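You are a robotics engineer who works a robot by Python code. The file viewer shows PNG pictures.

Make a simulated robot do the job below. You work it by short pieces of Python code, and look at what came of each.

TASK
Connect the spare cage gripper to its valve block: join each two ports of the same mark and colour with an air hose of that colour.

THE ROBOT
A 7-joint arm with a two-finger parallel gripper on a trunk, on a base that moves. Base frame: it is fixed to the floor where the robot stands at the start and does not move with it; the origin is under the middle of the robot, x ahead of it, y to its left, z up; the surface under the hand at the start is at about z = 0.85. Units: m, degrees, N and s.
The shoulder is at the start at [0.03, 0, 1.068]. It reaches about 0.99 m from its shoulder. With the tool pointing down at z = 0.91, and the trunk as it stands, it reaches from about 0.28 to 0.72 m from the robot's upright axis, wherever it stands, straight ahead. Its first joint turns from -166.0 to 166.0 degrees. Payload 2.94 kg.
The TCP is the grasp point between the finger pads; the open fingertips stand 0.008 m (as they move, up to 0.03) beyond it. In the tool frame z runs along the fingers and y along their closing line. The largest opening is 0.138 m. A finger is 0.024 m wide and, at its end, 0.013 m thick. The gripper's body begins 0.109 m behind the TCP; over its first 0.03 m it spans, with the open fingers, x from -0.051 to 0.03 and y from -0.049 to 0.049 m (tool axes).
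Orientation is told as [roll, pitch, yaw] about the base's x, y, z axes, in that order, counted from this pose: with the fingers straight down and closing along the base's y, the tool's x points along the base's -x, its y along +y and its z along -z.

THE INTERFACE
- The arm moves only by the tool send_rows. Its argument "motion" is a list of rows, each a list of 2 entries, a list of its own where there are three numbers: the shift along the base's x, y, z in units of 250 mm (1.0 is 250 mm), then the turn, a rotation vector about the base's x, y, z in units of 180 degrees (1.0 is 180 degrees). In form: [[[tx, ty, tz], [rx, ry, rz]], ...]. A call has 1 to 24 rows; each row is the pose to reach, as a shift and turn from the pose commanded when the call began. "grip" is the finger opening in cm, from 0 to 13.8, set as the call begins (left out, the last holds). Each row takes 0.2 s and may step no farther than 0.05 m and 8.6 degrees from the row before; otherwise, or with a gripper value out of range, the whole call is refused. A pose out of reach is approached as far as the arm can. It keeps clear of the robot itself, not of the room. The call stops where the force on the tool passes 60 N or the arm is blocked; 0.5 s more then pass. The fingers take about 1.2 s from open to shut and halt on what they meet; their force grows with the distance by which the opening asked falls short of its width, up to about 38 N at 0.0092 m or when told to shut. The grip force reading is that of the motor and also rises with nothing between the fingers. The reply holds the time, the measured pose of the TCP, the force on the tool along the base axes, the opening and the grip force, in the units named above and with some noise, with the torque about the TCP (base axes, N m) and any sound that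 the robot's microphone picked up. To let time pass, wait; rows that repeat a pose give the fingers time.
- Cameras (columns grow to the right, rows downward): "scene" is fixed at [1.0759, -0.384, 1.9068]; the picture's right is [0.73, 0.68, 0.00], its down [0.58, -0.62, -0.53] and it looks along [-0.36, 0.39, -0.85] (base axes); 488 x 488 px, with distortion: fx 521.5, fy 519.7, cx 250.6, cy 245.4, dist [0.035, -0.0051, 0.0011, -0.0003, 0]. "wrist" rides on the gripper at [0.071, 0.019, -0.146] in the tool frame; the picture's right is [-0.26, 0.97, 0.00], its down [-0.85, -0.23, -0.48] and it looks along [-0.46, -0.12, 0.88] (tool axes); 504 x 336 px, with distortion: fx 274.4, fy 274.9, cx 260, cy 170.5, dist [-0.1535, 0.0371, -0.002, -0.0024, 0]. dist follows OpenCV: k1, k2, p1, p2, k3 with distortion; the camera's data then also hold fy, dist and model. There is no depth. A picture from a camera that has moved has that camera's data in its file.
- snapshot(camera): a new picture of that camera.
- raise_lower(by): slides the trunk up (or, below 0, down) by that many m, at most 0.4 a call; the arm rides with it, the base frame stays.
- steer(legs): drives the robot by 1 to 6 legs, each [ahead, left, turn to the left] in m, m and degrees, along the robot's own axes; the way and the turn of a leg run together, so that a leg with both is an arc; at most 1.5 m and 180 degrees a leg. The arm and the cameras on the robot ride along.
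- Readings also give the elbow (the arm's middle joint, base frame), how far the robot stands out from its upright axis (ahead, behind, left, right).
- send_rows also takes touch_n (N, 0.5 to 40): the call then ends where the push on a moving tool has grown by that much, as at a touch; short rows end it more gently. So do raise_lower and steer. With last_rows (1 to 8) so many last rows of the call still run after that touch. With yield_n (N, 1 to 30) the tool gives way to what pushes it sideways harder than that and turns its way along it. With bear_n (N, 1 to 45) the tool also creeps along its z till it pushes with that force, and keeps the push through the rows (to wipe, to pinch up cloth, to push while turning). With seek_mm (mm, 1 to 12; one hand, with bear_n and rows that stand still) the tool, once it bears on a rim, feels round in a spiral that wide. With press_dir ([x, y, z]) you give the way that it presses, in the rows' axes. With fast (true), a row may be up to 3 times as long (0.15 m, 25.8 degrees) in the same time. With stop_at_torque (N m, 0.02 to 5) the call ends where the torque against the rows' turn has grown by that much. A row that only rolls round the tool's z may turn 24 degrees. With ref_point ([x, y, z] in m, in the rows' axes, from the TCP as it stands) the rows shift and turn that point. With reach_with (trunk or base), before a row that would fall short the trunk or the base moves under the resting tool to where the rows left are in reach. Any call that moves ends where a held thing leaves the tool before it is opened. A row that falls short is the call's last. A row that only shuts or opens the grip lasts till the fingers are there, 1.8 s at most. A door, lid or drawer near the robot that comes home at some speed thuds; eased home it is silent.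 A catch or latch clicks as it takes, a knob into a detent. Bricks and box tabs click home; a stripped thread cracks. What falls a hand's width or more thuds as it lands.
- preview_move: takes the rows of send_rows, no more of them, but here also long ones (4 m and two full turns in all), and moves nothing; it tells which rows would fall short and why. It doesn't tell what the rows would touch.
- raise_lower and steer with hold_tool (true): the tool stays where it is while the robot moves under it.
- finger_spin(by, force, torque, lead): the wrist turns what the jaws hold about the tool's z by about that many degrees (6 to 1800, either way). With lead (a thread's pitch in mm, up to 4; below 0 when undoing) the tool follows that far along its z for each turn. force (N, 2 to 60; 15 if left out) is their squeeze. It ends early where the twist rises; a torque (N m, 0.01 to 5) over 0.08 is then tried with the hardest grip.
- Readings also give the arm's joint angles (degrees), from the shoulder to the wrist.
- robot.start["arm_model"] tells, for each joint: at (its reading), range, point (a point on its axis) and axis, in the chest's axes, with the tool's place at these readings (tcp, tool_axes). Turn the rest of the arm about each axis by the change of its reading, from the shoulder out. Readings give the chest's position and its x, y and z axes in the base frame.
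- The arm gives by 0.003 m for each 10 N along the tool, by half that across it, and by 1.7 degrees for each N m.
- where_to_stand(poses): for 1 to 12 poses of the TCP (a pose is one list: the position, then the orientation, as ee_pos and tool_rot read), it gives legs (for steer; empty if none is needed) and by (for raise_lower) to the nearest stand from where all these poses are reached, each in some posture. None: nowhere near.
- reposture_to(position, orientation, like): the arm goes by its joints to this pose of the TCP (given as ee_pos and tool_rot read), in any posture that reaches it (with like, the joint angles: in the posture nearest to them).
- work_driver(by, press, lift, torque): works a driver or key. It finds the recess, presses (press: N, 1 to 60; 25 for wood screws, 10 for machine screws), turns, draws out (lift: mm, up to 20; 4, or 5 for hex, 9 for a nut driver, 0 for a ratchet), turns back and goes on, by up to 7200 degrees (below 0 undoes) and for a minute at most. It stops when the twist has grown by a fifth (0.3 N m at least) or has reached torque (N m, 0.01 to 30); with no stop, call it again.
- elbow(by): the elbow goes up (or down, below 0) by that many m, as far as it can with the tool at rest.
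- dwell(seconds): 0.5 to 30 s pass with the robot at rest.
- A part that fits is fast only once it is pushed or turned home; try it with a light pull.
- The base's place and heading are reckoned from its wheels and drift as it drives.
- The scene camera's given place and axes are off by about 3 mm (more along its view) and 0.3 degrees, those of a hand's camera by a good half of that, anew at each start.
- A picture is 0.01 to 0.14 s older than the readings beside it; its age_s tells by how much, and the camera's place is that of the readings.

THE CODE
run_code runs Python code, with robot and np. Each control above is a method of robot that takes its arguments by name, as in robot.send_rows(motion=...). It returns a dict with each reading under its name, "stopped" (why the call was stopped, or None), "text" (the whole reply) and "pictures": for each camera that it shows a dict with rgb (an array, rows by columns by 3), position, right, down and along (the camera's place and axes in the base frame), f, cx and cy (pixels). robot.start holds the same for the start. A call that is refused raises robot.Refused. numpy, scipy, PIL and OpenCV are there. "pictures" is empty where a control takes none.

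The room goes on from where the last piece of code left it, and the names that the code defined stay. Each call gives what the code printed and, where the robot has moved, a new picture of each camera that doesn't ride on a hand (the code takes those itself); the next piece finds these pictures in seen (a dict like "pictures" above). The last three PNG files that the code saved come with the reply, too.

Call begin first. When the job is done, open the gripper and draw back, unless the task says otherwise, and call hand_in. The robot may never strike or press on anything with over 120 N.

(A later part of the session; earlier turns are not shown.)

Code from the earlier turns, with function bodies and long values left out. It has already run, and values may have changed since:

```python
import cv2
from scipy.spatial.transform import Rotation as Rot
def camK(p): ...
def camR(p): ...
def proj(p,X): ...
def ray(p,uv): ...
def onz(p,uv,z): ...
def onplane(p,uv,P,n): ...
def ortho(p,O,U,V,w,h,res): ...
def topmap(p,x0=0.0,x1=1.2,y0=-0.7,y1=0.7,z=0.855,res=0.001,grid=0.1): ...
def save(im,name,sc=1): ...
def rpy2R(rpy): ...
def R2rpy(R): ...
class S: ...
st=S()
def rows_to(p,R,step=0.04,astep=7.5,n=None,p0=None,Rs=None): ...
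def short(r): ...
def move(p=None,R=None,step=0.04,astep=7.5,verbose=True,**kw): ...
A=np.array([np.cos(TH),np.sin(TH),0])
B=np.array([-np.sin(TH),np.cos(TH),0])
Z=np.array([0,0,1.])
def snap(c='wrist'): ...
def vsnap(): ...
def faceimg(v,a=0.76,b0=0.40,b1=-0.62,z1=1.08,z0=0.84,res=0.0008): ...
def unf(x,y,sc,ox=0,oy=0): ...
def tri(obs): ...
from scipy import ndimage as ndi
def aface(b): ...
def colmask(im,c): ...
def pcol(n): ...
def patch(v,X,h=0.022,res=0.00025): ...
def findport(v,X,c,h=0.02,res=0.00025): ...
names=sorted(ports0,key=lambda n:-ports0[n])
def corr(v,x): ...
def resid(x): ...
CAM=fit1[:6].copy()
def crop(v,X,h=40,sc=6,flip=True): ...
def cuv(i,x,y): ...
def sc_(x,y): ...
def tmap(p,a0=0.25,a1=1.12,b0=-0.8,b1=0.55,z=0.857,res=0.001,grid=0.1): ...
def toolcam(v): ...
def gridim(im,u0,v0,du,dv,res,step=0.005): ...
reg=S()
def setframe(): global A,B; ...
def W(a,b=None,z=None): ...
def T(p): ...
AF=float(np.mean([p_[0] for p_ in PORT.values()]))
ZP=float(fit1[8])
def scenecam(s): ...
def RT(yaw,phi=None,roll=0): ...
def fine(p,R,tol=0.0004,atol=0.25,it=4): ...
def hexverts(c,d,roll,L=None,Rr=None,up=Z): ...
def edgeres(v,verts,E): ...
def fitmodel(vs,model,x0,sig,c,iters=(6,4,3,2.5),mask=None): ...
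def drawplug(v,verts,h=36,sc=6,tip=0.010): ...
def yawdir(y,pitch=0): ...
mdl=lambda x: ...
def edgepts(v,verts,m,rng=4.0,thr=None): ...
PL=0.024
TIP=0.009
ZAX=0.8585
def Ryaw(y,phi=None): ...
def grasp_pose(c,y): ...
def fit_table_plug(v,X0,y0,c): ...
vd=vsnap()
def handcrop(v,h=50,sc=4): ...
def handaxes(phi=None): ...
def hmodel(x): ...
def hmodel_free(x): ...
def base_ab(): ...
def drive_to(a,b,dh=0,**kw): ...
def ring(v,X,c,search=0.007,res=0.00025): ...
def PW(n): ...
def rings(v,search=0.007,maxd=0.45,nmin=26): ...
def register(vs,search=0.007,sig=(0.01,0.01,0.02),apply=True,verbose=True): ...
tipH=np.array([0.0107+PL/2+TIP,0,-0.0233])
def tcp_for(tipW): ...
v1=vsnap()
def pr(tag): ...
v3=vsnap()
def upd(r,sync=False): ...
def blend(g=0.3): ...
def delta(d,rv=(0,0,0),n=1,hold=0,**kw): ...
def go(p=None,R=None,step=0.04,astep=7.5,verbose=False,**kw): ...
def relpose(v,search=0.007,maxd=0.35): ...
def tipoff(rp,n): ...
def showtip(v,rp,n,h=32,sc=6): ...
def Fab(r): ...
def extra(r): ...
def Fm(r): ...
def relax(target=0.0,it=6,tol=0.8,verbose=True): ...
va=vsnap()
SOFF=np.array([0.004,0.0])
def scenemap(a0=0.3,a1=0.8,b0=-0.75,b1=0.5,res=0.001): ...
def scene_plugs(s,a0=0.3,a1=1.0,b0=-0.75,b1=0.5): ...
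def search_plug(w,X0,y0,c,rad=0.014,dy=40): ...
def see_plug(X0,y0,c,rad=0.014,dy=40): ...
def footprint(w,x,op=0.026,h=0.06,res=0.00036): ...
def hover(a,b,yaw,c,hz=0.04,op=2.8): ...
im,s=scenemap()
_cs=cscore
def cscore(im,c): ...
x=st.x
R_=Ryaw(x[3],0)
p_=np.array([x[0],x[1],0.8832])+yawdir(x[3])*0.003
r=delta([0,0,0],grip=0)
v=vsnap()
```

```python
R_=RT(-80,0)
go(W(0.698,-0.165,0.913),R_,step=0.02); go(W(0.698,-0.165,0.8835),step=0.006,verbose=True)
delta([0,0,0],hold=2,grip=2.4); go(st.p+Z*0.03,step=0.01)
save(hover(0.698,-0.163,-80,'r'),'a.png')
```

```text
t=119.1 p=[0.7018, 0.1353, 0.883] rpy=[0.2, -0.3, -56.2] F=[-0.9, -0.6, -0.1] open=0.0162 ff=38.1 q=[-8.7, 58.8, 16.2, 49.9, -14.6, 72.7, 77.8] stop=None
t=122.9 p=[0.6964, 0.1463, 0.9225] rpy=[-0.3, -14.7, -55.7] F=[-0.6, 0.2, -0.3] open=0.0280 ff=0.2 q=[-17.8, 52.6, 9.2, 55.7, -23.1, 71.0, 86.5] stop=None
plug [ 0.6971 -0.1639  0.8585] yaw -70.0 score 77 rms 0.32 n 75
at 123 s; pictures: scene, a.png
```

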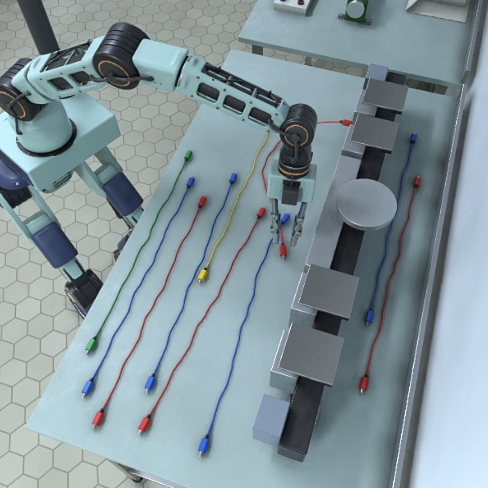

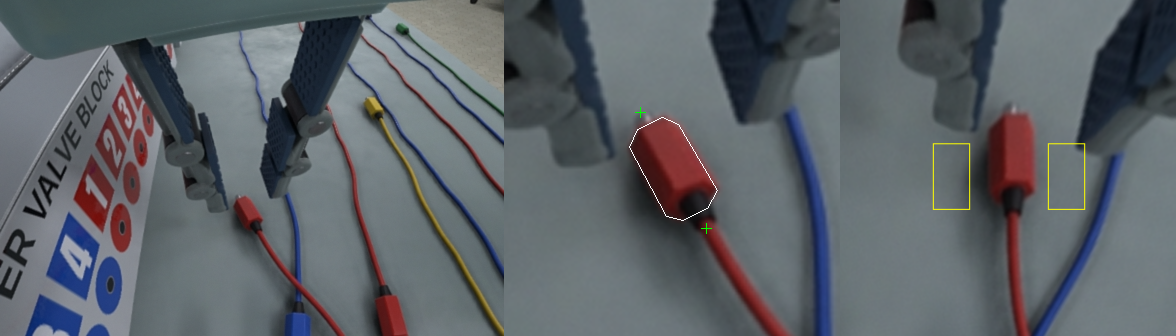

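```python
def inhand(v,c):
    tc=toolcam(v); m=lambda x:hmodel_free(np.r_[x[:6],0.025,0.0068])
    best=None
    for f0 in (0.008,0.0107,0.013):
        xh,e,n=fitmodel([tc],m,[f0,-0.0002,-0.0233,0,0,0],[0.003,0.001,0.0001,0.02,0.01,0.05],c,iters=(5,4,3,2.5))
        if best is None or n/(e+0.3)>best[2]/(best[1]+0.3): best=(xh,e,n)
    return best
print(inhand(vd,'r'),inhand(v1,'r'),inhand(v3,'r'))
def pick(op=2.8,lift=0.05,refit=True,du=0.0):
    x=st.x; c=st.c; p_,R_=grasp_pose(x[:3],x[3])
    go(p_+Z*0.018,R_,grip=op)
    if refit:
        x,v,w,im=see_plug(x[:3],x[3],c,rad=0.005,dy=8); p_,R_=grasp_pose(x[:3],x[3]); st.x=x
    p_=p_+yawdir(x[3])*du
    go(p_+Z*0.004,R_,step=0.005)
    pc=st.p.copy()
    r=delta(-Z*0.012,n=15,touch_n=3.0)
    print('touch',r['stopped'] is not None,'z %.4f'%st.mp[2],Fab(r).round(1))
    if r['stopped']: st.p[:2]=pc[:2]
    if not r['stopped'] or st.mp[2]>0.8838:
        print('!! unexpected touch height'); go(p_+Z*0.02); return None
    delta(Z*0.0009)
    r=delta([0,0,0],grip=0); print('shut',r['opening'],r['finger_force'],Fab(r).round(1))
    go(st.p+Z*lift,step=0.015)
    v=vsnap(); xh,e,n=inhand(v,c); print('inhand',xh.round(4),round(e,2),n,'open',st.r['opening'],Fm(st.r).round(1))
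    st.xh=xh; tipH[0]=xh[0]+PL/2+TIP; st.vh=v
    return np.hstack([v['rgb'][::-1,::-1],showtip(v,None,None,28,6),showtip(vd,None,None,28,6)])
im=pick()
if im is not None: save(im,'a.png')
```

```text
(array([ 0.0106, -0.0005, -0.0233, -0.0114, -0.0005,  0.3178]), np.float64(0.8674024844364584), 80) (array([ 0.0103, -0.0009, -0.0233, -0.0517, -0.0048, -0.2957]), np.float64(0.7460348148843653), 80) (array([ 0.0102, -0.0009, -0.0233, -0.0555, -0.0065, -0.2729]), np.float64(0.7699200077092712), 80)
plug [ 0.6978 -0.1653  0.8585] yaw -70.3 score 74 rms 0.37 n 78
touch True z 0.8806 [-0.4  0.5  0.5]
shut 0.0162 37.7 [ 0.3  0.3 -0.4]
inhand [ 0.0071 -0.001  -0.0233 -0.0262 -0.005  -0.0088] 0.82 82 open 0.0162 [ 0.2 -0.1 -0.4]
at 131 s; pictures: scene, a.png
```

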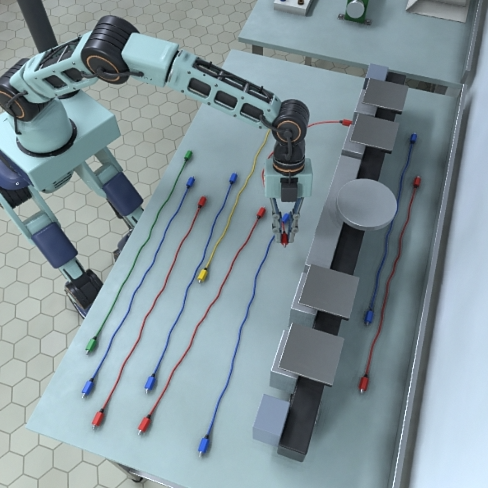

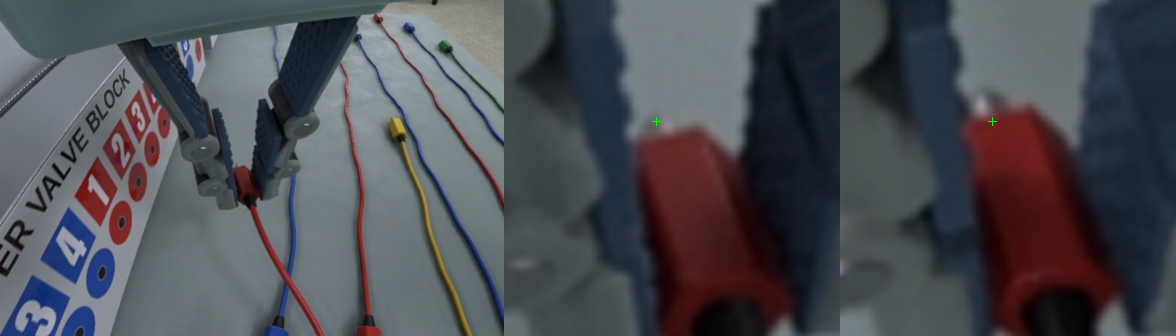

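```python
UG=0.011
def openfit(v,c,up=-0.0233):
    tc=toolcam(v); m=lambda x:hmodel_free(np.r_[x[:6],0.0238,0.0074]); best=None
    for f0 in (0.007,0.011,0.015):
      for l0 in (-0.002,0.002):
        xh,e,n=fitmodel([tc],m,[f0,l0,up,0,0,0],[0.003,0.003,0.0001,0.08,0.01,0.05],c,iters=(5,4,3,2.5))
        if best is None or n/(e+0.3)>best[2]/(best[1]+0.3): best=(xh,e,n)
    return best
def pick(op=2.8,lift=0.05,refit=True,zmax=0.8838):
    x=st.x; c=st.c; p_,R_=grasp_pose(x[:3],x[3])
    if refit:
        go(p_+Z*0.018,R_,grip=op)
        x,v,w,im=see_plug(x[:3],x[3],c,rad=0.005,dy=8); p_,R_=grasp_pose(x[:3],x[3]); st.x=x
    go(p_+Z*0.004,R_,step=0.005,grip=op)
    pc=st.p.copy()
    r=delta(-Z*0.012,n=15,touch_n=3.0)
    print('touch',r['stopped'] is not None,'z %.4f'%st.mp[2],Fab(r).round(1))
    if r['stopped']: st.p[:2]=pc[:2]
    if not r['stopped'] or st.mp[2]>zmax:
        print('!! unexpected touch height'); go(p_+Z*0.02); return None
    delta(Z*0.0009)
    for k in range(3):
        v=vsnap(); xo,e,n=openfit(v,c); print('open fit',xo.round(4),round(e,2),n)
        df=xo[0]-0.0107; dl=xo[1]
        if abs(df)<0.0009 and abs(dl)<0.0015: break
        if abs(df)>0.007 or abs(dl)>0.005: print('!! far off'); return np.hstack([v['rgb'][::-1,::-1],showtip(v,None,None,28,6)])
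        d=yawdir(x[3]); delta(d*df+np.cross(Z,d)*dl,hold=1)
    r=delta([0,0,0],grip=0); print('shut',r['opening'],r['finger_force'],Fab(r).round(1))
    go(st.p+Z*lift,step=0.015)
    v=vsnap(); xh,e,n=inhand(v,c); print('inhand',xh.round(4),round(e,2),n,'open',st.r['opening'],Fm(st.r).round(1))
    st.xh=xh; tipH[0]=(xh[0]+0.0003)+PL/2+TIP; st.vh=v
    return np.hstack([v['rgb'][::-1,::-1],showtip(v,None,None,28,6),showtip(vd,None,None,28,6)])
print(openfit(va,'r'))
go(st.p-Z*0.0495,step=0.008); delta([0,0,0],hold=2,grip=2.8)
im=pick()
if im is not None: save(im,'a.png')
```

```text
(array([ 0.0109,  0.0005, -0.0233,  0.0151, -0.0015, -0.0113]), np.float64(0.43090822058420575), 56)
plug [ 0.6974 -0.1646  0.8585] yaw -68.2 score 76 rms 0.35 n 80
touch True z 0.8810 [0.  0.8 0.8]
open fit [ 0.0099 -0.0002 -0.0233 -0.0011 -0.0208 -0.0704] 0.67 85
shut 0.0161 37.7 [ 1.2 -0.2 -0.5]
inhand [ 0.0094 -0.0011 -0.0233 -0.0251 -0.0048  0.0195] 0.84 81 open 0.0161 [-0.1  0.2 -0.2]
at 141 s; pictures: scene, a.png
```

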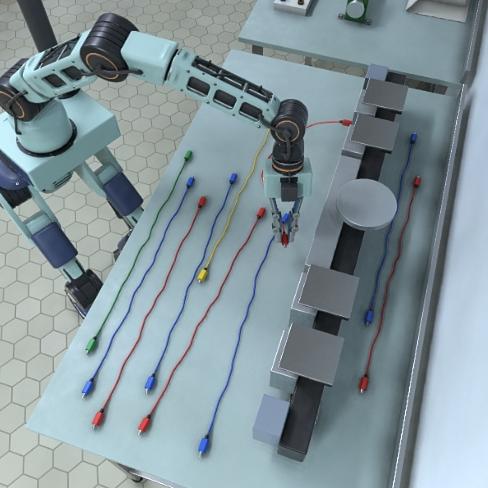

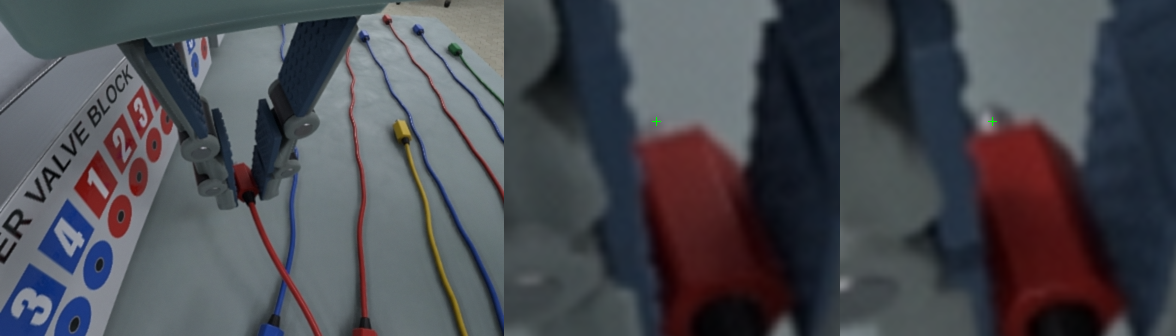

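```python
def approach(n,so=0.004,zup=0.02):
    # from anywhere above the table to the nipple 'so' before port n
    go(np.r_[st.p[:2],max(st.p[2],tcp_for(PW(n))[2]+zup)],step=0.02)
    go(tcp_for(PW(n)-A*0.045)+Z*zup,RT(0),step=0.02)
    v=vsnap(); register([v],sig=(0.004,0.004,0.005))
    go(tcp_for(PW(n)-A*0.016)+Z*zup,RT(0),step=0.02)
    go(tcp_for(PW(n)-A*0.016),step=0.01)
    for k,s_ in enumerate((0.008,so,so,so)):
        v=vsnap(); rp=relpose(v); off=tipoff(rp,n); rv=Rot.from_matrix(RT(0)@rp['R'].T).as_rotvec(degrees=True)
        print(' off',(off*1000).round(1),rp['rms'].round(2),len(rp['names']),rv.round(2),Fm(st.r).round(1))
        e=np.array([-s_,0,0])-off
        if k>=2 and np.abs(e[1:]).max()<0.0005: break
        if k==3: break
        delta(e[0]*A+e[1]*B+e[2]*Z,rv if k==0 and np.linalg.norm(rv)>0.5 else (0,0,0),hold=1)
    st.off=off; st.v=v; st.rp=rp
    return showtip(v,rp,n,42,4)
def push(n,fmax=19,steps=18):
    off=st.off; F=np.zeros(3); snapped=False; last=-1
    for k in range(steps):
        if F[0]>-1.5 and off[0]<0: lat=-0.6*off[1:]
        else: lat=np.clip(F[1:]*np.array([0.00022,0.00018]),-0.0006,0.0006)
        r=delta(A*0.002+B*lat[0]+Z*lat[1],hold=2); ex=extra(r)[1:]; v=vsnap(); ex+=extra(st.r)[1:]; rp=relpose(v); off=tipoff(rp,n); F=Fm(st.r)
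        snapped|=any('snap' in e or 'click' in e for e in ex)
        print(' ',k,(off*1000).round(1),F.round(1),ex if ex else '')
        st.off=off; st.v=v; st.rp=rp
        if r['stopped']: print('!! stopped'); return False
        if F[0]<-7.5 and off[0]<1.2e-3: print('!! on the rim'); return False
        if F[0]<-fmax and snapped and off[0]-last<0.0003: return True
        if F[0]<-27: print('!! force limit, snapped:',snapped); return False
        last=off[0]
    return False
def release(n,side=0,op=2.0):
    d0=st.off[0]
    relax(4.0,it=5,tol=1.3,verbose=False); v=vsnap(); rp=relpose(v); off=tipoff(rp,n); F=Fm(st.r)
    print('pull',(off*1000).round(1),F.round(1))
    if d0-off[0]>0.001 or F[0]<2.0: print('!! not holding'); return None
    F=relax(0.0,it=4,tol=1.0,verbose=False)
    r=delta(B*side*0.0010,hold=3,grip=op); print('open',r['opening'],r['finger_force'],Fm(r).round(1),extra(r)[1:])
    va_=vsnap()
    r=delta(Z*0.024-A*0.006,n=8,touch_n=6); print('lift',r['stopped'],Fab(r).round(1),extra(r))
    if r['stopped']: return None
    go(st.p+Z*0.02-A*0.045+B*0.004,grip=4.0)
    v=vsnap(); 
    return np.hstack([v['rgb'][::-1,::-1],crop(corr(v,CAM),PW(n)-A*0.012,42,4)[0],crop(toolcam(va_),[-0.003,0,0.025],42,4)[0]])
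def connect(n,side=0,op=2.0):
    im1=approach(n)
    if np.abs(st.off[1:]).max()>0.0012: print('!! not aligned'); save(im1,'a.png'); return False
    if not push(n): save(np.hstack([im1,showtip(st.v,st.rp,n,42,4)]),'a.png'); return False
    im=release(n,side,op)
    if im is None: return False
    save(np.hstack([im1,im]),'a.png'); done.append(n); return True
done=['C1r']
print(connect('vr1'))
```

```text
reg ['vP', 'vb1', 'vb2', 'vb3', 'vr1', 'vr4', 'vR', 'C3b', 'C3r', 'C4b'] da,db,dz mm [-1.5  0.4  0.8] dth 0.06 rms px 0.06
 off [-16.6  -0.1  -0.7] 0.03 9 [0.05 0.1  0.5 ] [-0.   0.2 -0.1]
 off [-7.9  0.3 -0.2] 0.05 10 [0.06 0.11 0.02] [ 0.1 -0.3 -0.3]
 off [-3.7 -0.2  0.5] 0.05 10 [0.03 0.16 0.02] [ 0.1 -0.2 -0.3]
  0 [-2.2 -0.3 -0.1] [ 0.   0.2 -0.2] 
  1 [-0.3  0.2 -0.1] [-0.4 -0.1 -0.2] 
  2 [ 0.5 -0.1  0.6] [-3.   0.1  0.1] 
  3 [ 1.5 -0.   0.5] [-5.5  0.5  1. ] 
  4 [ 2.8 -0.   0.5] [-8.   0.8  0.4] 
  5 [ 3.5 -0.   0.5] [-10.1   0.3   0.6] 
  6 [ 3.9 -0.   0.5] [-11.7   0.4   0.5] 
  7 [ 7.2 -0.   0.4] [-9.9  0.1  0.7] ['heard: snap']
  8 [ 8.1 -0.   0.3] [-12.8   0.    1.2] 
  9 [ 8.1 -0.   0.3] [-16.    1.1  -0.2] 
  10 [ 8.1 -0.   0.3] [-20.9   0.2  -0.1] 
pull [8.1 0.  0.4] [ 4.   0.9 -0.9]
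open 0.0194 0.0 [ 0.1  0.2 -0.2] []
lift None [-0.1  0.1 -0.3] []
True
at 175 s; pictures: scene, a.png
```

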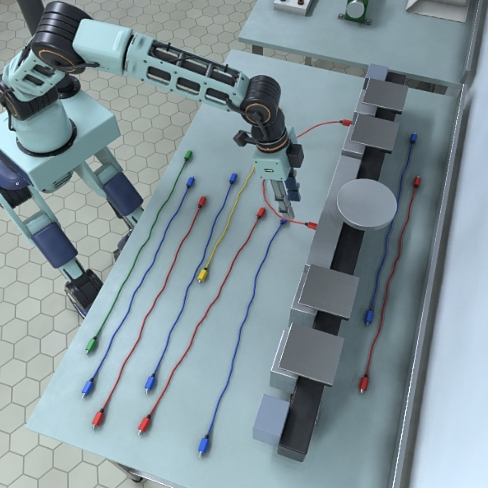

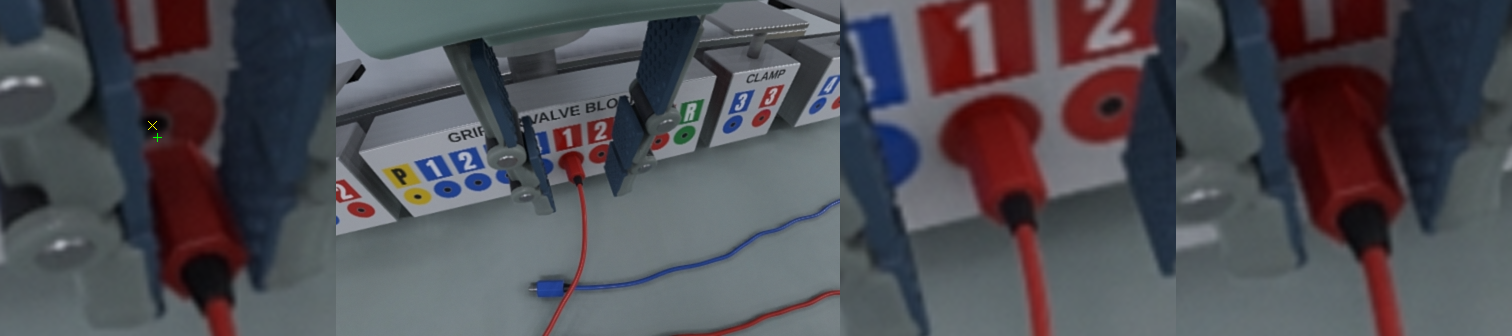

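```python
v=vsnap(); rp=relpose(v); u=rp['cam']
im=ortho(u,W(AF,0.05,ZP+0.06),-B,-Z,0.32,0.085,0.00022)
im=im.copy()
for dz in (0,0.01,0.02,0.03,0.04,0.05): cv2.line(im,(0,int((0.06-dz)/0.00022)),(20,int((0.06-dz)/0.00022)),(255,255,0),1)
save(im,'a.png')
```

```text
at 175 s; pictures: scene, a.png
```

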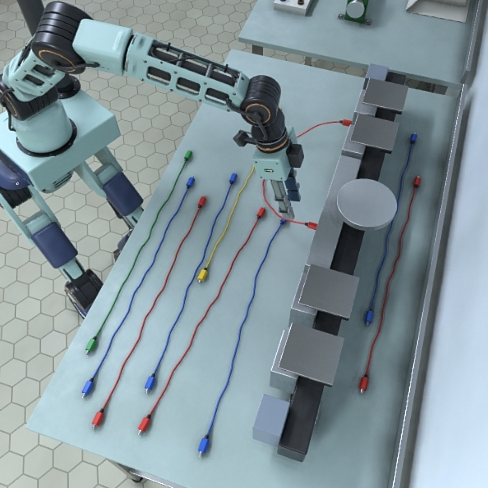

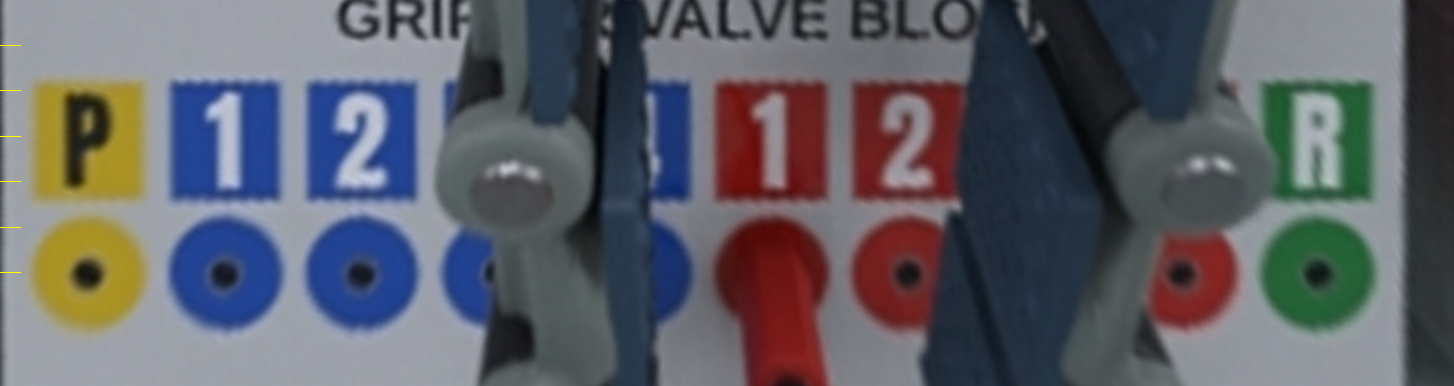

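```python
LZ=0.029; LW=0.0122; LH=0.013
def label(v,X,c,search=0.007,res=0.00025):
    h=search+0.0165
    uv=proj(v,[X+B*LW+Z*LH,X-B*LW-Z*LH,X+B*LW-Z*LH,X-B*LW+Z*LH])
    if uv.min()<4 or uv[:,0].max()>499 or uv[:,1].max()>331: return None
    im=patch(v,X,h,res); m=cscore(im,c)
    k=int(0.0155/res); yy,xx=np.mgrid[-k:k+1,-k:k+1]*res; dd=np.maximum(np.abs(xx)-LW,np.abs(yy)-LH)
    tm=((dd<0)&(dd>-0.003)).astype(np.float32); tm/=tm.sum(); o=((dd>0.0003)&(dd<0.0025)).astype(np.float32); tm-=o/o.sum()
    cc=cv2.matchTemplate(m.astype(np.float32),tm,cv2.TM_CCORR); j,i=np.unravel_index(cc.argmax(),cc.shape)
    c0=np.array([i+k,j+k],float); im=im.astype(np.float32); lum=im.min(2) if c!='y' else im[...,2]
    ts=np.arange(-0.0022,0.0026,0.000125)/res; ss=np.linspace(-0.010,0.010,15)/res
    for it in range(2):
        ed=[];cnt=[]
        for nx,ny,hw in ((1,0,LW),(-1,0,LW),(0,1,LH),(0,-1,LH)):
            xs=c0[0]+nx*(hw/res+ts)[None,:]+abs(ny)*ss[:,None]; ys=c0[1]+ny*(hw/res+ts)[None,:]+abs(nx)*ss[:,None]
            pm=ndi.map_coordinates(m,[ys,xs],order=1,mode='nearest'); pl=ndi.map_coordinates(lum,[ys,xs],order=1,mode='nearest')
            g=np.gradient(ndi.gaussian_filter1d(pl,2.5,axis=1),axis=1); kk=g.argmax(1)
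            ok=(kk>2)&(kk<len(ts)-3)&(pm[:,:10].max(1)>35)&(pl[:,-8:].max(1)>pl[:,:12].min(1)+25)&(pm[:,-8:].min(1)<0.6*pm[:,:10].max(1))
            if ok.sum()<7: return None
            t=ts[kk][ok]; md=np.median(t); inl=np.abs(t-md)<2
            if inl.sum()<6: return None
            ed.append(t[inl].mean()); cnt.append(inl.sum())
        c0=c0+np.array([(ed[0]-ed[1])/2,(ed[2]-ed[3])/2])
    dw=(ed[0]+ed[1])*res; dh=(ed[2]+ed[3])*res
    if abs(dw)>0.0012 or abs(dh)>0.0012: return None
    Xn=X+B*(h-c0[0]*res)+Z*(h-c0[1]*res)
    return dict(uv=proj(v,Xn)[0],n=int(sum(cnt)),X=Xn,dw=dw,dh=dh)
for w_ in (v,st.v):
    u=relpose(w_)['cam']
    for n in names:
        o=label(u,PW(n)+Z*LZ,pcol(n))
        if o: print(n,o['n'],((T(o['X'])-T(PW(n)))*1000).round(2),round(o['dw']*1000,2),round(o['dh']*1000,2))
    print()
_PW=PW
def PW(n): return _PW(n[2:])+Z*LZ if n.startswith('L_') else _PW(n)
def rings(v,search=0.007,maxd=0.45,nmin=30):
    out={}
    for n in names:
        if np.linalg.norm(PW(n)-v['position'])>maxd: continue
        if n not in done:
            o=ring(v,PW(n),pcol(n),search)
            if o and o['n']>=nmin and 0.0112<o['r']<0.0127: out[n]=o
        o=label(v,PW('L_'+n),pcol(n),search)
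        if o: out['L_'+n]=o
    return out
rp=relpose(st.v); print(rp['names'],rp['rms'],tipoff(rp,'vr1'))
```

```text
vP 57 [ 0.    0.06 29.06] -0.49 -0.13
vb1 60 [ 0.    0.17 29.08] -0.52 0.01
vb2 60 [ 0.   -0.05 29.1 ] -0.47 -0.07
vr1 60 [ 0.    0.15 29.02] 0.15 -0.17
vR 51 [ 0.    0.03 29.06] -0.67 0.02
C3b 60 [ 0.    0.05 29.04] -0.58 -0.08
C3r 56 [-0.    0.01 29.03] -0.61 -0.07

vb1 60 [ 0.    0.12 29.01] -0.32 -0.02
vb2 60 [ 0.   -0.06 29.05] -0.4 0.0
vb3 60 [ 0.   -0.04 29.05] -0.4 -0.03
vr4 60 [ 0.   -0.05 29.  ] -0.25 -0.07
vR 60 [ 0.    0.05 29.  ] -0.38 -0.03
C3b 60 [ 0.   -0.1  29.07] -0.52 -0.08

['vP', 'vb1', 'L_vb1', 'vb2', 'L_vb2', 'vb3', 'L_vb3', 'vr3', 'vr4', 'L_vr4', 'vR', 'L_vR', 'C3b', 'L_C3b', 'C3r'] 0.05291329919164919 [0.0082 0.     0.0002]
at 175 s; pictures: none, as the robot has not moved
```

```python
go(W(0.50,0.12,1.08),RT(20))
im,s=scenemap(); print([p_ for p_ in scene_plugs(s,a1=0.76)]); save(im,'a.png')
v=vsnap(); save(v['rgb'][::-1,::-1].copy(),'b.png',1.5)
```

```text
[('r', 0.742, 0.291, 16), ('r', 0.742, -0.072, 0), ('r', 0.613, -0.075, 87), ('r', 0.555, -0.628, -98), ('r', 0.465, -0.647, -92), ('r', 0.462, -0.09, 94), ('b', 0.678, -0.627, -91), ('b', 0.675, -0.065, -40), ('b', 0.532, -0.55, -88), ('b', 0.511, 0.005, 95), ('b', 0.417, -0.598, -92), ('b', 0.411, -0.042, 95), ('g', 0.381, -0.516, -93), ('g', 0.372, 0.041, 96), ('y', 0.55, 0.273, 90), ('y', 0.541, -0.285, -92)]
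at 178 s; pictures: scene, a.png, b.png
```

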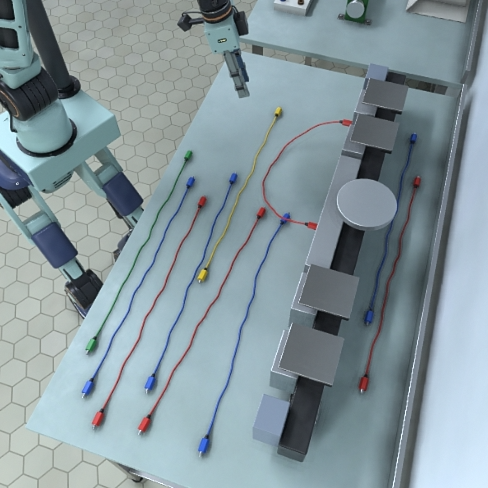

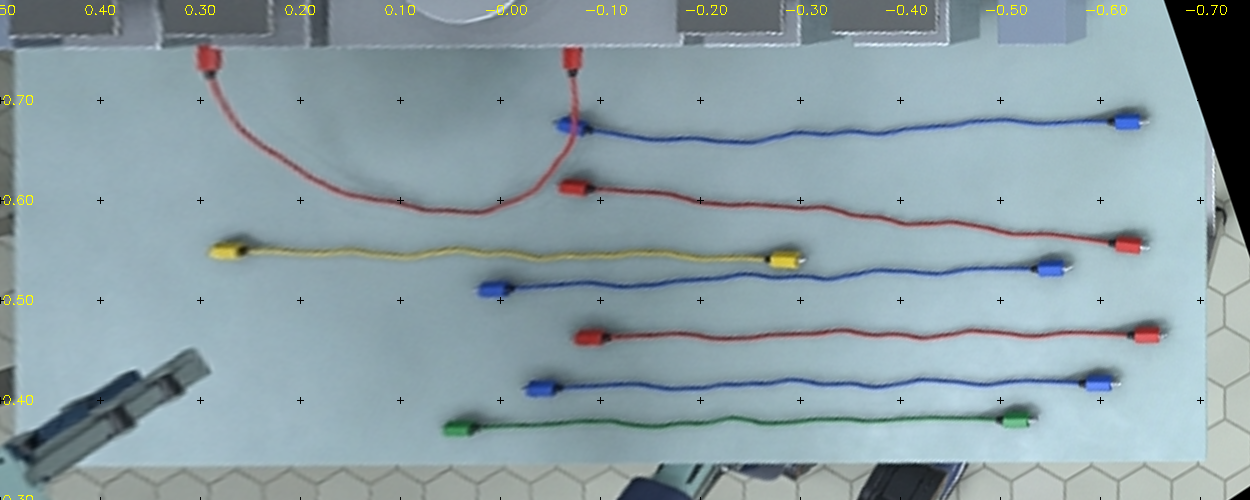

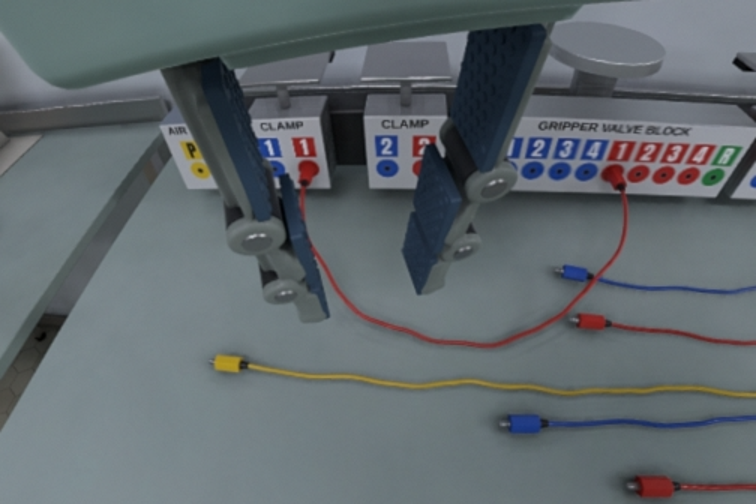

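```python
go(W(0.60,-0.06,1.0),RT(60))
save(hover(0.615,-0.075,86,'r',hz=0.06),'a.png')
```

```text
t=181.5 p=[0.5924, 0.1734, 0.9432] rpy=[0.0, -15.3, 110.3] F=[0.1, -0.1, 0.0] open=0.0275 ff=0.0 q=[15.9, 48.9, 52.8, 78.0, -23.5, 67.7, -76.4] stop=None
plug [ 0.6154 -0.0751  0.8585] yaw 84.0 score 93 rms 0.17 n 67
at 182 s; pictures: scene, a.png
```

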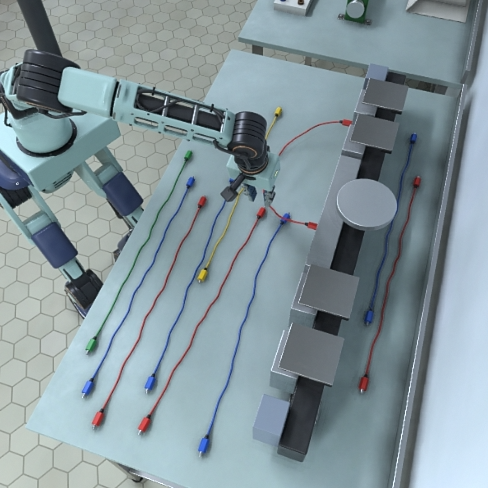

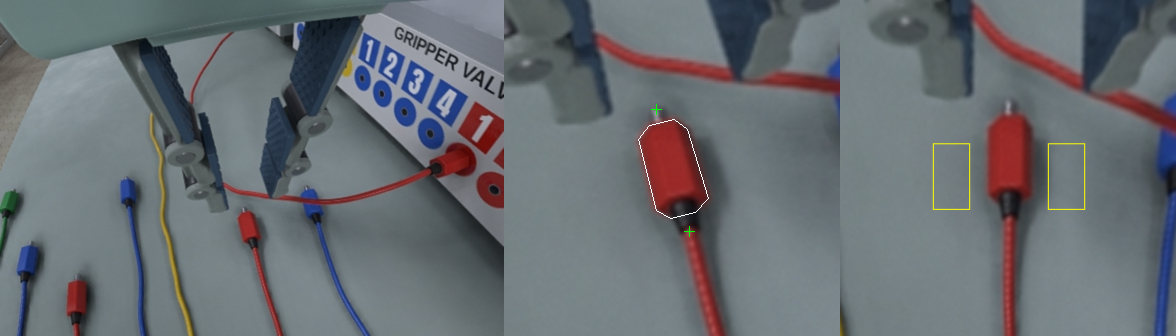

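```python
vh=vsnap(); wa=corr(v,CAM); wb=corr(vh,CAM)
pts=[unf(x_,y_,1.5) for x_,y_ in [(623,230),(612,256),(595,281),(570,308),(540,327),(500,343)]]
mb=cscore(wb['rgb'],'r')
for uv in pts:
    zs=np.arange(0.852,0.93,0.001); X=np.array([onz(wa,uv,z)[0] for z in zs]); U=proj(wb,X); sc=ndi.map_coordinates(mb,[U[:,1],U[:,0]],order=1)
    pk=[k for k in range(1,len(zs)-1) if sc[k]>25 and sc[k]>=sc[k-1] and sc[k]>sc[k+1]]
    print([T(X[k]).round(3) for k in pk])
```

```text
[array([ 0.689, -0.111,  0.913])]
[array([ 0.667, -0.098,  0.898])]
[array([ 0.643, -0.077,  0.888])]
[array([ 0.62 , -0.051,  0.875])]
[array([ 0.609, -0.024,  0.858])]
[]
at 182 s; pictures: scene
```

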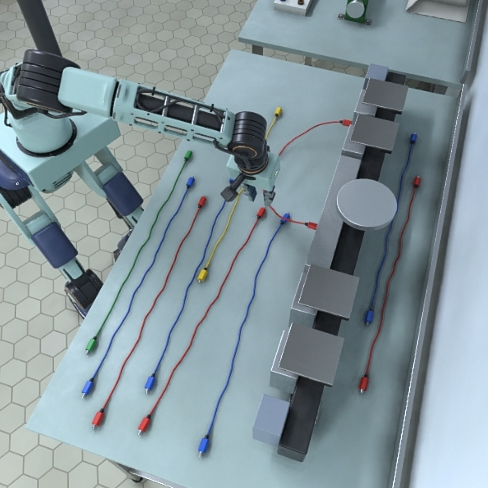

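```python
def pick(op=2.8,lift=0.05,refit=True,zmax=0.8838,back=0.0):
    x=st.x; c=st.c; p_,R_=grasp_pose(x[:3],x[3]); d=yawdir(x[3])
    if back:
        go(np.r_[(p_-d*back)[:2],st.p[2]],R_,grip=op); go(p_-d*back+Z*0.006,step=0.012)
    elif refit:
        go(p_+Z*0.018,R_,grip=op)
        x,v,w,im=see_plug(x[:3],x[3],c,rad=0.005,dy=8); p_,R_=grasp_pose(x[:3],x[3]); st.x=x; d=yawdir(x[3])
    go(p_+Z*0.004,R_,step=0.005,grip=op)
    pc=st.p.copy()
    r=delta(-Z*0.012,n=15,touch_n=3.0)
    print('touch',r['stopped'] is not None,'z %.4f'%st.mp[2],Fab(r).round(1))
    if r['stopped']: st.p[:2]=pc[:2]
    if not r['stopped'] or st.mp[2]>zmax:
        print('!! unexpected touch height'); go(p_+Z*0.02); return None
    delta(Z*0.0009)
    for k in range(3):
        v=vsnap(); xo,e,n=openfit(v,c); print('open fit',xo.round(4),round(e,2),n)
        df=xo[0]-0.0109; dl=xo[1]
        if abs(df)<0.0009 and abs(dl)<0.0015: break
        if abs(df)>0.007 or abs(dl)>0.005: print('!! far off'); save(np.hstack([v['rgb'][::-1,::-1],showtip(v,None,None,28,6)]),'p.png'); return None
        delta(d*df+np.cross(Z,d)*dl,hold=1)
    r=delta([0,0,0],grip=0); print('shut',r['opening'],r['finger_force'],Fab(r).round(1))
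    if back: go(st.p+Z*0.005); go(st.p-d*back+Z*0.003,step=0.01)
    go(st.p+Z*lift,step=0.015)
    v=vsnap(); xh,e,n=inhand(v,c); print('inhand',xh.round(4),round(e,2),n,'open',st.r['opening'],Fm(st.r).round(1))
    st.xh=xh; tipH[0]=xh[0]+PL/2+TIP; st.vh=v
    im=np.hstack([v['rgb'][::-1,::-1],showtip(v,None,None,28,6)]); save(im,'p.png')
    return True
tipH[1]=0.0001; tipH[2]=-0.0236
print(pick(op=2.5,back=0.03))
```

```text
touch True z 0.8813 [-0.3 -0.6  0.8]
open fit [ 0.0099  0.001  -0.0233  0.0111 -0.0023  0.2353] 0.67 84
open fit [ 0.0113  0.0003 -0.0233  0.0094 -0.0017  0.2215] 0.66 82
shut 0.0162 37.8 [-0.  -0.1  0.7]
inhand [ 0.0112 -0.0006 -0.0233 -0.004  -0.0006  0.2937] 0.98 78 open 0.0162 [ 0.  -0.3 -0.1]
True
at 195 s; pictures: scene, p.png
```

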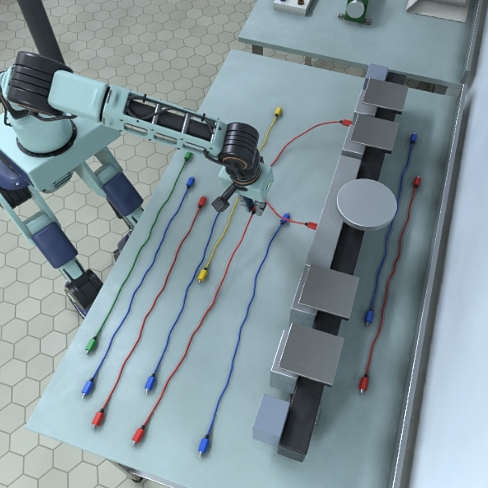

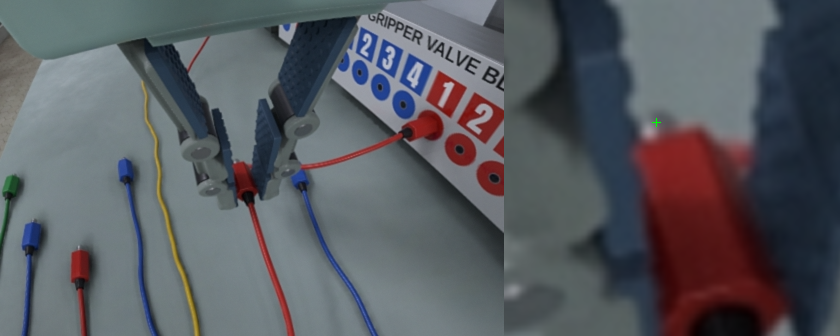

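```python
go(st.p+Z*0.05,step=0.02)
go(W(0.62,0.09,0.985),RT(50),step=0.02)
print(connect('C2r'))
im,s=scenemap(); print([p_ for p_ in scene_plugs(s,a1=0.72)])
```

```text
reg ['C1b', 'L_C1r', 'vb1', 'vb2', 'L_vb2', 'vb3', 'L_vb3', 'vb4', 'L_vb4', 'L_vr1', 'vr2', 'L_vr2', 'vr3', 'L_vr3', 'vr4'] da,db,dz mm [ 1.   0.9 -0.8] dth -0.06 rms px 0.1
 off [-15.1   1.1  -1.4] 0.06 14 [-0.27 -0.21  0.28] [ 0.1  0.2 -0.1]
 off [-8.7  0.3 -0.3] 0.08 13 [-0.28 -0.21  0.27] [ 0.1  0.  -0.4]
 off [-3.8 -0.1  0.5] 0.11 14 [-0.28 -0.17  0.3 ] [ 0.  -0.1 -0. ]
  0 [-1.9  0.5  0.5] [ 0.  -0.1  0. ] 
  1 [-0.2 -0.2  0.6] [-1.6 -0.6  1.9] 
  2 [ 0.4 -0.3  0.6] [-3.8 -0.3  1.1] 
  3 [ 1.3 -0.3  0.7] [-5.7 -0.8  1.7] 
  4 [ 2.2 -0.3  0.6] [-7.5 -0.5  1.6] 
  5 [ 3.1 -0.3  0.6] [-10.7  -0.9   1.3] 
  6 [ 3.8 -0.3  0.6] [-12.3  -0.9   2. ] 
  7 [ 7.1 -0.3  0.6] [-9.8 -0.9  1.5] ['heard: snap']
  8 [ 8.  -0.3  0.6] [-12.8  -0.8   0.8] 
  9 [ 8.  -0.3  0.5] [-16.9  -0.8   0.8] 
  10 [ 8.  -0.2  0.3] [-20.7  -1.4   0.9] 
pull [ 7.9 -0.3  0.6] [ 2.3  1.1 -1.8]
open 0.0196 0.0 [0.2 0.2 0.1] []
lift None [0.3 0.2 0.6] []
True
[('r', 0.561, -0.375, -93), ('r', 0.465, -0.647, -92), ('r', 0.462, -0.09, 94), ('b', 0.678, -0.627, -90), ('b', 0.675, -0.065, 76), ('b', 0.532, -0.55, -88), ('b', 0.511, 0.005, 95), ('b', 0.417, -0.598, -94), ('b', 0.411, -0.042, 95), ('g', 0.381, -0.516, -94), ('g', 0.372, 0.041, 96), ('y', 0.55, 0.273, 90), ('y', 0.541, -0.285, -91)]
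at 231 s; pictures: scene, a.png
```

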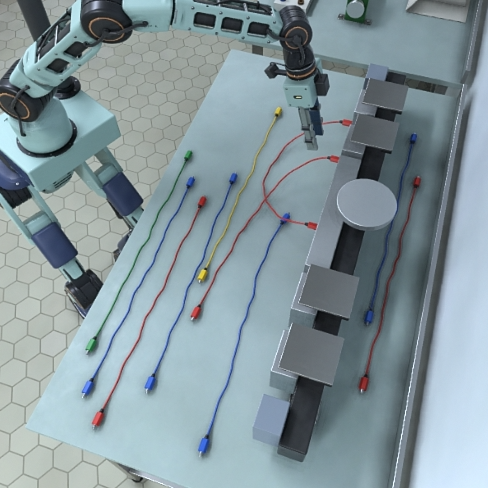

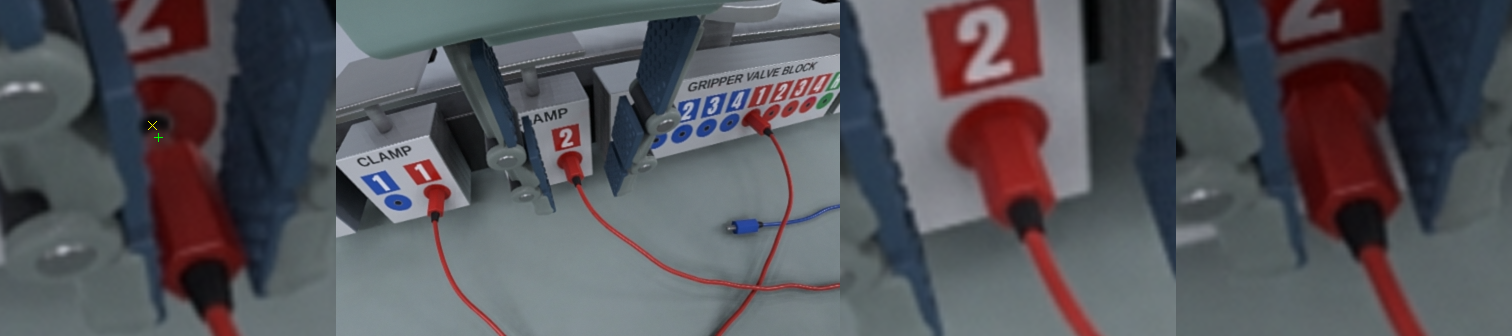

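```python
go(W(0.60,0.0,1.02),RT(-20))
save(hover(0.561,-0.375,-93,'r',op=2.4),'a.png')
```

```text
t=236.0 p=[0.6572, -0.1001, 0.9215] rpy=[0.0, -15.2, -68.8] F=[-0.7, 0.8, -0.2] open=0.0235 ff=0.1 q=[-2.7, 38.8, -3.0, 80.5, -14.8, 56.1, 76.9] stop=None
plug [ 0.5634 -0.3768  0.8585] yaw -94.2 score 79 rms 0.19 n 73
at 236 s; pictures: scene, a.png
```

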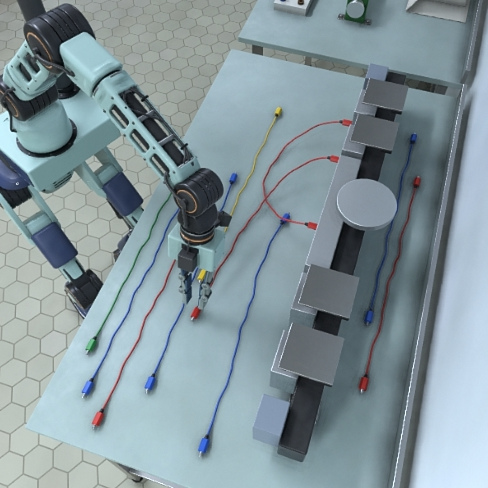

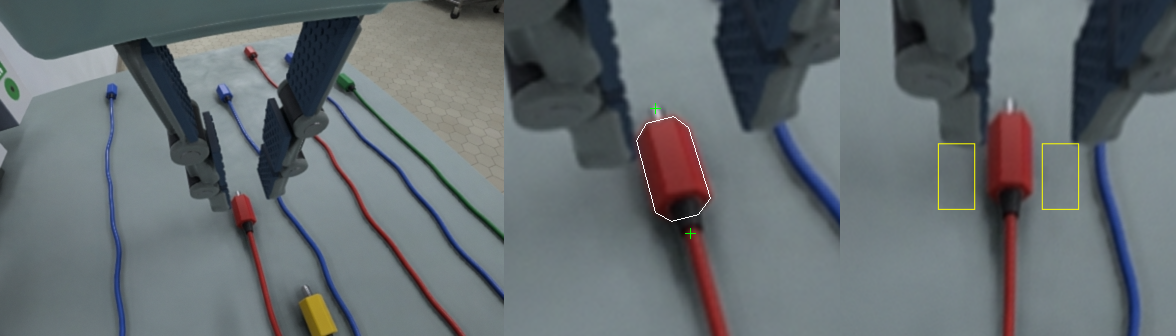

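```python
if pick(op=2.4):
    go(W(0.60,-0.30,1.03),RT(-55),step=0.02); go(W(0.67,-0.155,1.02),RT(0),step=0.02)
    print(connect('vr2',side=-1))
```

```text
plug [ 0.5629 -0.3777  0.8585] yaw -94.4 score 70 rms 0.24 n 79
touch True z 0.8803 [0.9 0.3 1. ]
open fit [ 0.0104 -0.0002 -0.0233  0.0041 -0.0014 -0.028 ] 0.26 86
shut 0.0161 38.0 [-0.3 -0.4  0.1]
inhand [ 0.0103 -0.0009 -0.0233 -0.0487 -0.0047 -0.3271] 0.74 81 open 0.0161 [ 0.   0.3 -0.3]
reg ['vP', 'vb1', 'L_vb1', 'vb2', 'L_vb2', 'vb3', 'L_vb3', 'vb4', 'L_vb4', 'vR', 'C3b', 'L_C3b', 'C3r', 'L_C3r', 'C4b', 'L_C4b', 'C4r'] da,db,dz mm [ 0.2 -1.2 -0.7] dth -0.05 rms px 0.07
 off [-15.8   0.1  -0.6] 0.04 15 [-0.1   0.03 -0.05] [-0.4 -0.1 -0.2]
 off [-8.3  0.3 -0. ] 0.05 15 [-0.1   0.02 -0.05] [0.1 0.1 0.1]
 off [-3.5 -0.9 -0.7] 0.06 14 [-0.07 -0.02 -0.04] [-0.  -0.3 -0.1]
 off [-3.7  0.1  0.3] 0.04 14 [-0.14  0.11 -0.05] [-0.5  0.4  0. ]
  0 [-2.2  0.5  0.3] [ 0.   0.  -0.2] 
  1 [-0.6  0.3  0.8] [-1.7  0.5  0.6] 
  2 [0.6 0.3 0.8] [-3.5  0.9  1.4] 
  3 [1.4 0.3 0.8] [-5.4  0.3 -0.2] 
  4 [2.4 0.3 0.8] [-7.4 -0.4  1.4] 
  5 [3.4 0.2 0.8] [-10.7   0.7   2.2] 
  6 [4.  0.3 0.8] [-13.3   0.2   1.3] 
  7 [7.2 0.2 0.8] [-9.8 -0.5 -0. ] ['heard: snap']
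  8 [8.1 0.2 0.7] [-12.5  -0.1   0.8] 
  9 [8.1 0.2 0.7] [-16.9   0.4   1. ] 
  10 [8.2 0.1 0.4] [-21.    0.5   1.6] 
pull [8.1 0.1 0.6] [ 3.8  1.2 -1.1]
open 0.0199 0.1 [ 0.1 -0.3 -0. ] []
lift None [-0.2  0.8 -0.3] []
True
at 279 s; pictures: scene, p.png, a.png
```

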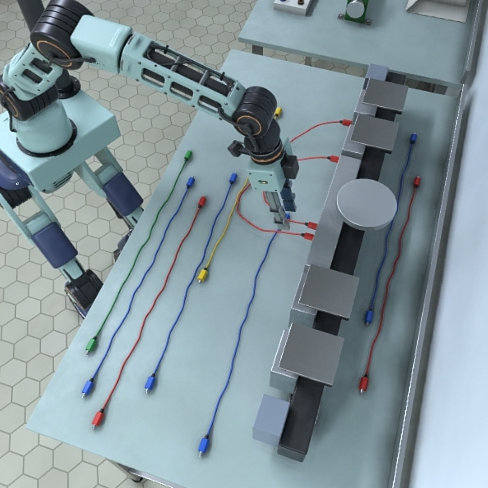

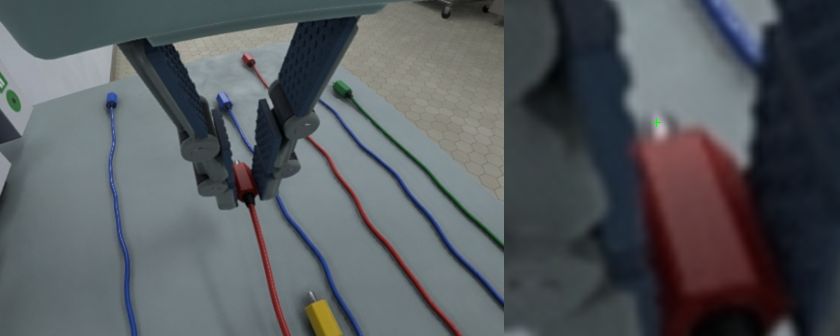

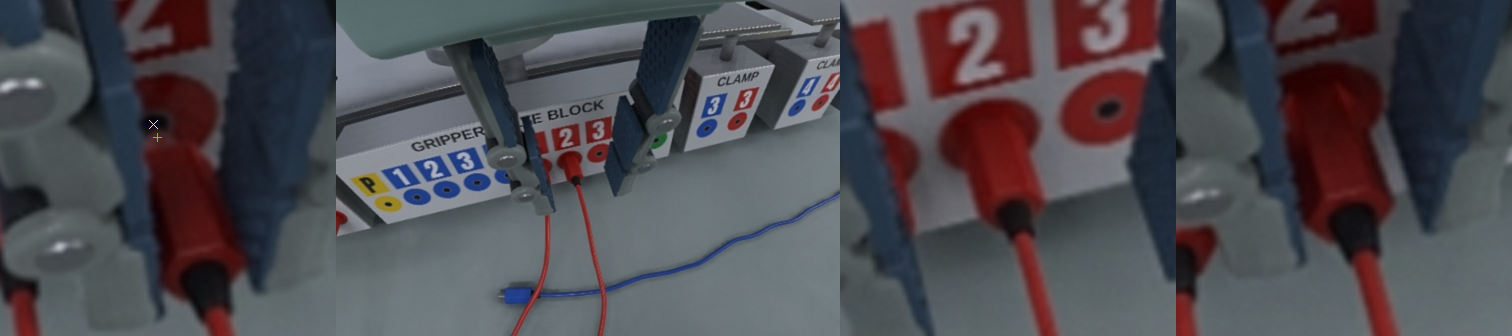

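```python
tipH[2]=-0.0241
go(W(0.62,-0.13,1.03),RT(0))
drive_to(0.01,-0.50)
v=vsnap(); register([v])
save(hover(0.680,-0.629,-90,'b'),'a.png')
```

```text
base (array([ 0.0151, -0.4978]), -0.1) stop None
reg ['C3r', 'L_C3r', 'C4b', 'L_C4b', 'C4r', 'L_C4r', 'Rv'] da,db,dz mm [4.1 2.6 0.8] dth 0.12 rms px 0.08
t=288.4 p=[0.8704, -0.2816, 0.9218] rpy=[-0.1, -15.0, -65.6] F=[0.7, -0.4, 0.0] open=0.0273 ff=0.0 q=[-21.6, 51.2, -1.6, 57.6, -14.5, 70.9, 91.0] stop=None
plug [ 0.6802 -0.6274  0.8585] yaw -90.3 score 61 rms 0.38 n 74
at 289 s; pictures: scene, a.png
```

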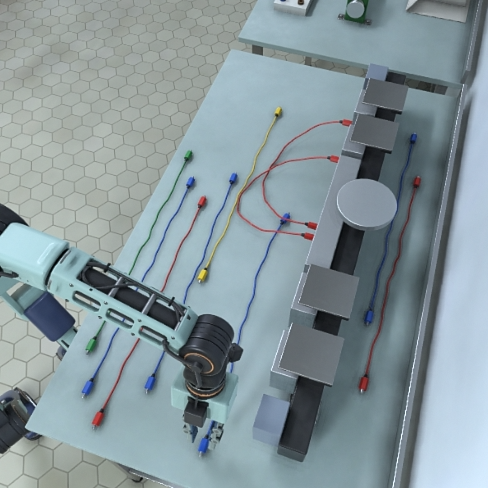

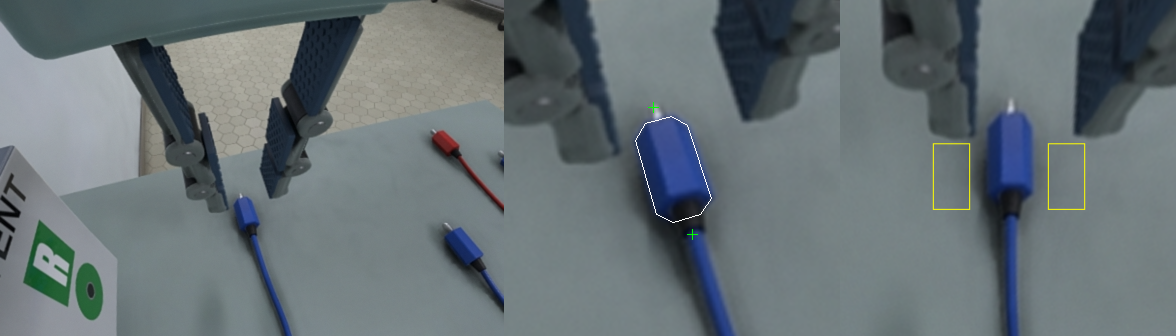

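```python
if pick(lift=0.03):
    go(W(0.675,-0.76,0.912),step=0.015,verbose=True)
    im,s=scenemap(); print([p_ for p_ in scene_plugs(s,a1=0.72) if p_[0]=='b'])
```

```text
plug [ 0.6798 -0.6264  0.8585] yaw -90.3 score 54 rms 0.45 n 79
touch True z 0.8822 [-0.1  0.   0.6]
open fit [ 0.0119 -0.0003 -0.0233 -0.0015  0.0046 -0.0836] 0.71 85
open fit [ 0.0102 -0.0008 -0.0233  0.0117  0.0023 -0.0771] 0.58 86
shut 0.0157 38.4 [-0.2  1.   0.5]
inhand [ 0.0099 -0.001  -0.0233 -0.0558 -0.0013 -0.0248] 0.85 57 open 0.0157 [ 0.1  0.1 -0.3]
t=299.9 p=[0.928, -0.4131, 0.9122] rpy=[0.0, -15.2, -66.2] F=[0.2, -1.0, 0.0] open=0.0157 ff=37.7 q=[-9.7, 56.5, -3.0, 49.4, -12.9, 70.4, 78.2] stop=None
[('b', 0.669, -0.218, 93), ('b', 0.532, -0.55, -88), ('b', 0.511, 0.006, 97), ('b', 0.412, -0.041, 96)]
at 300 s; pictures: scene, p.png
```

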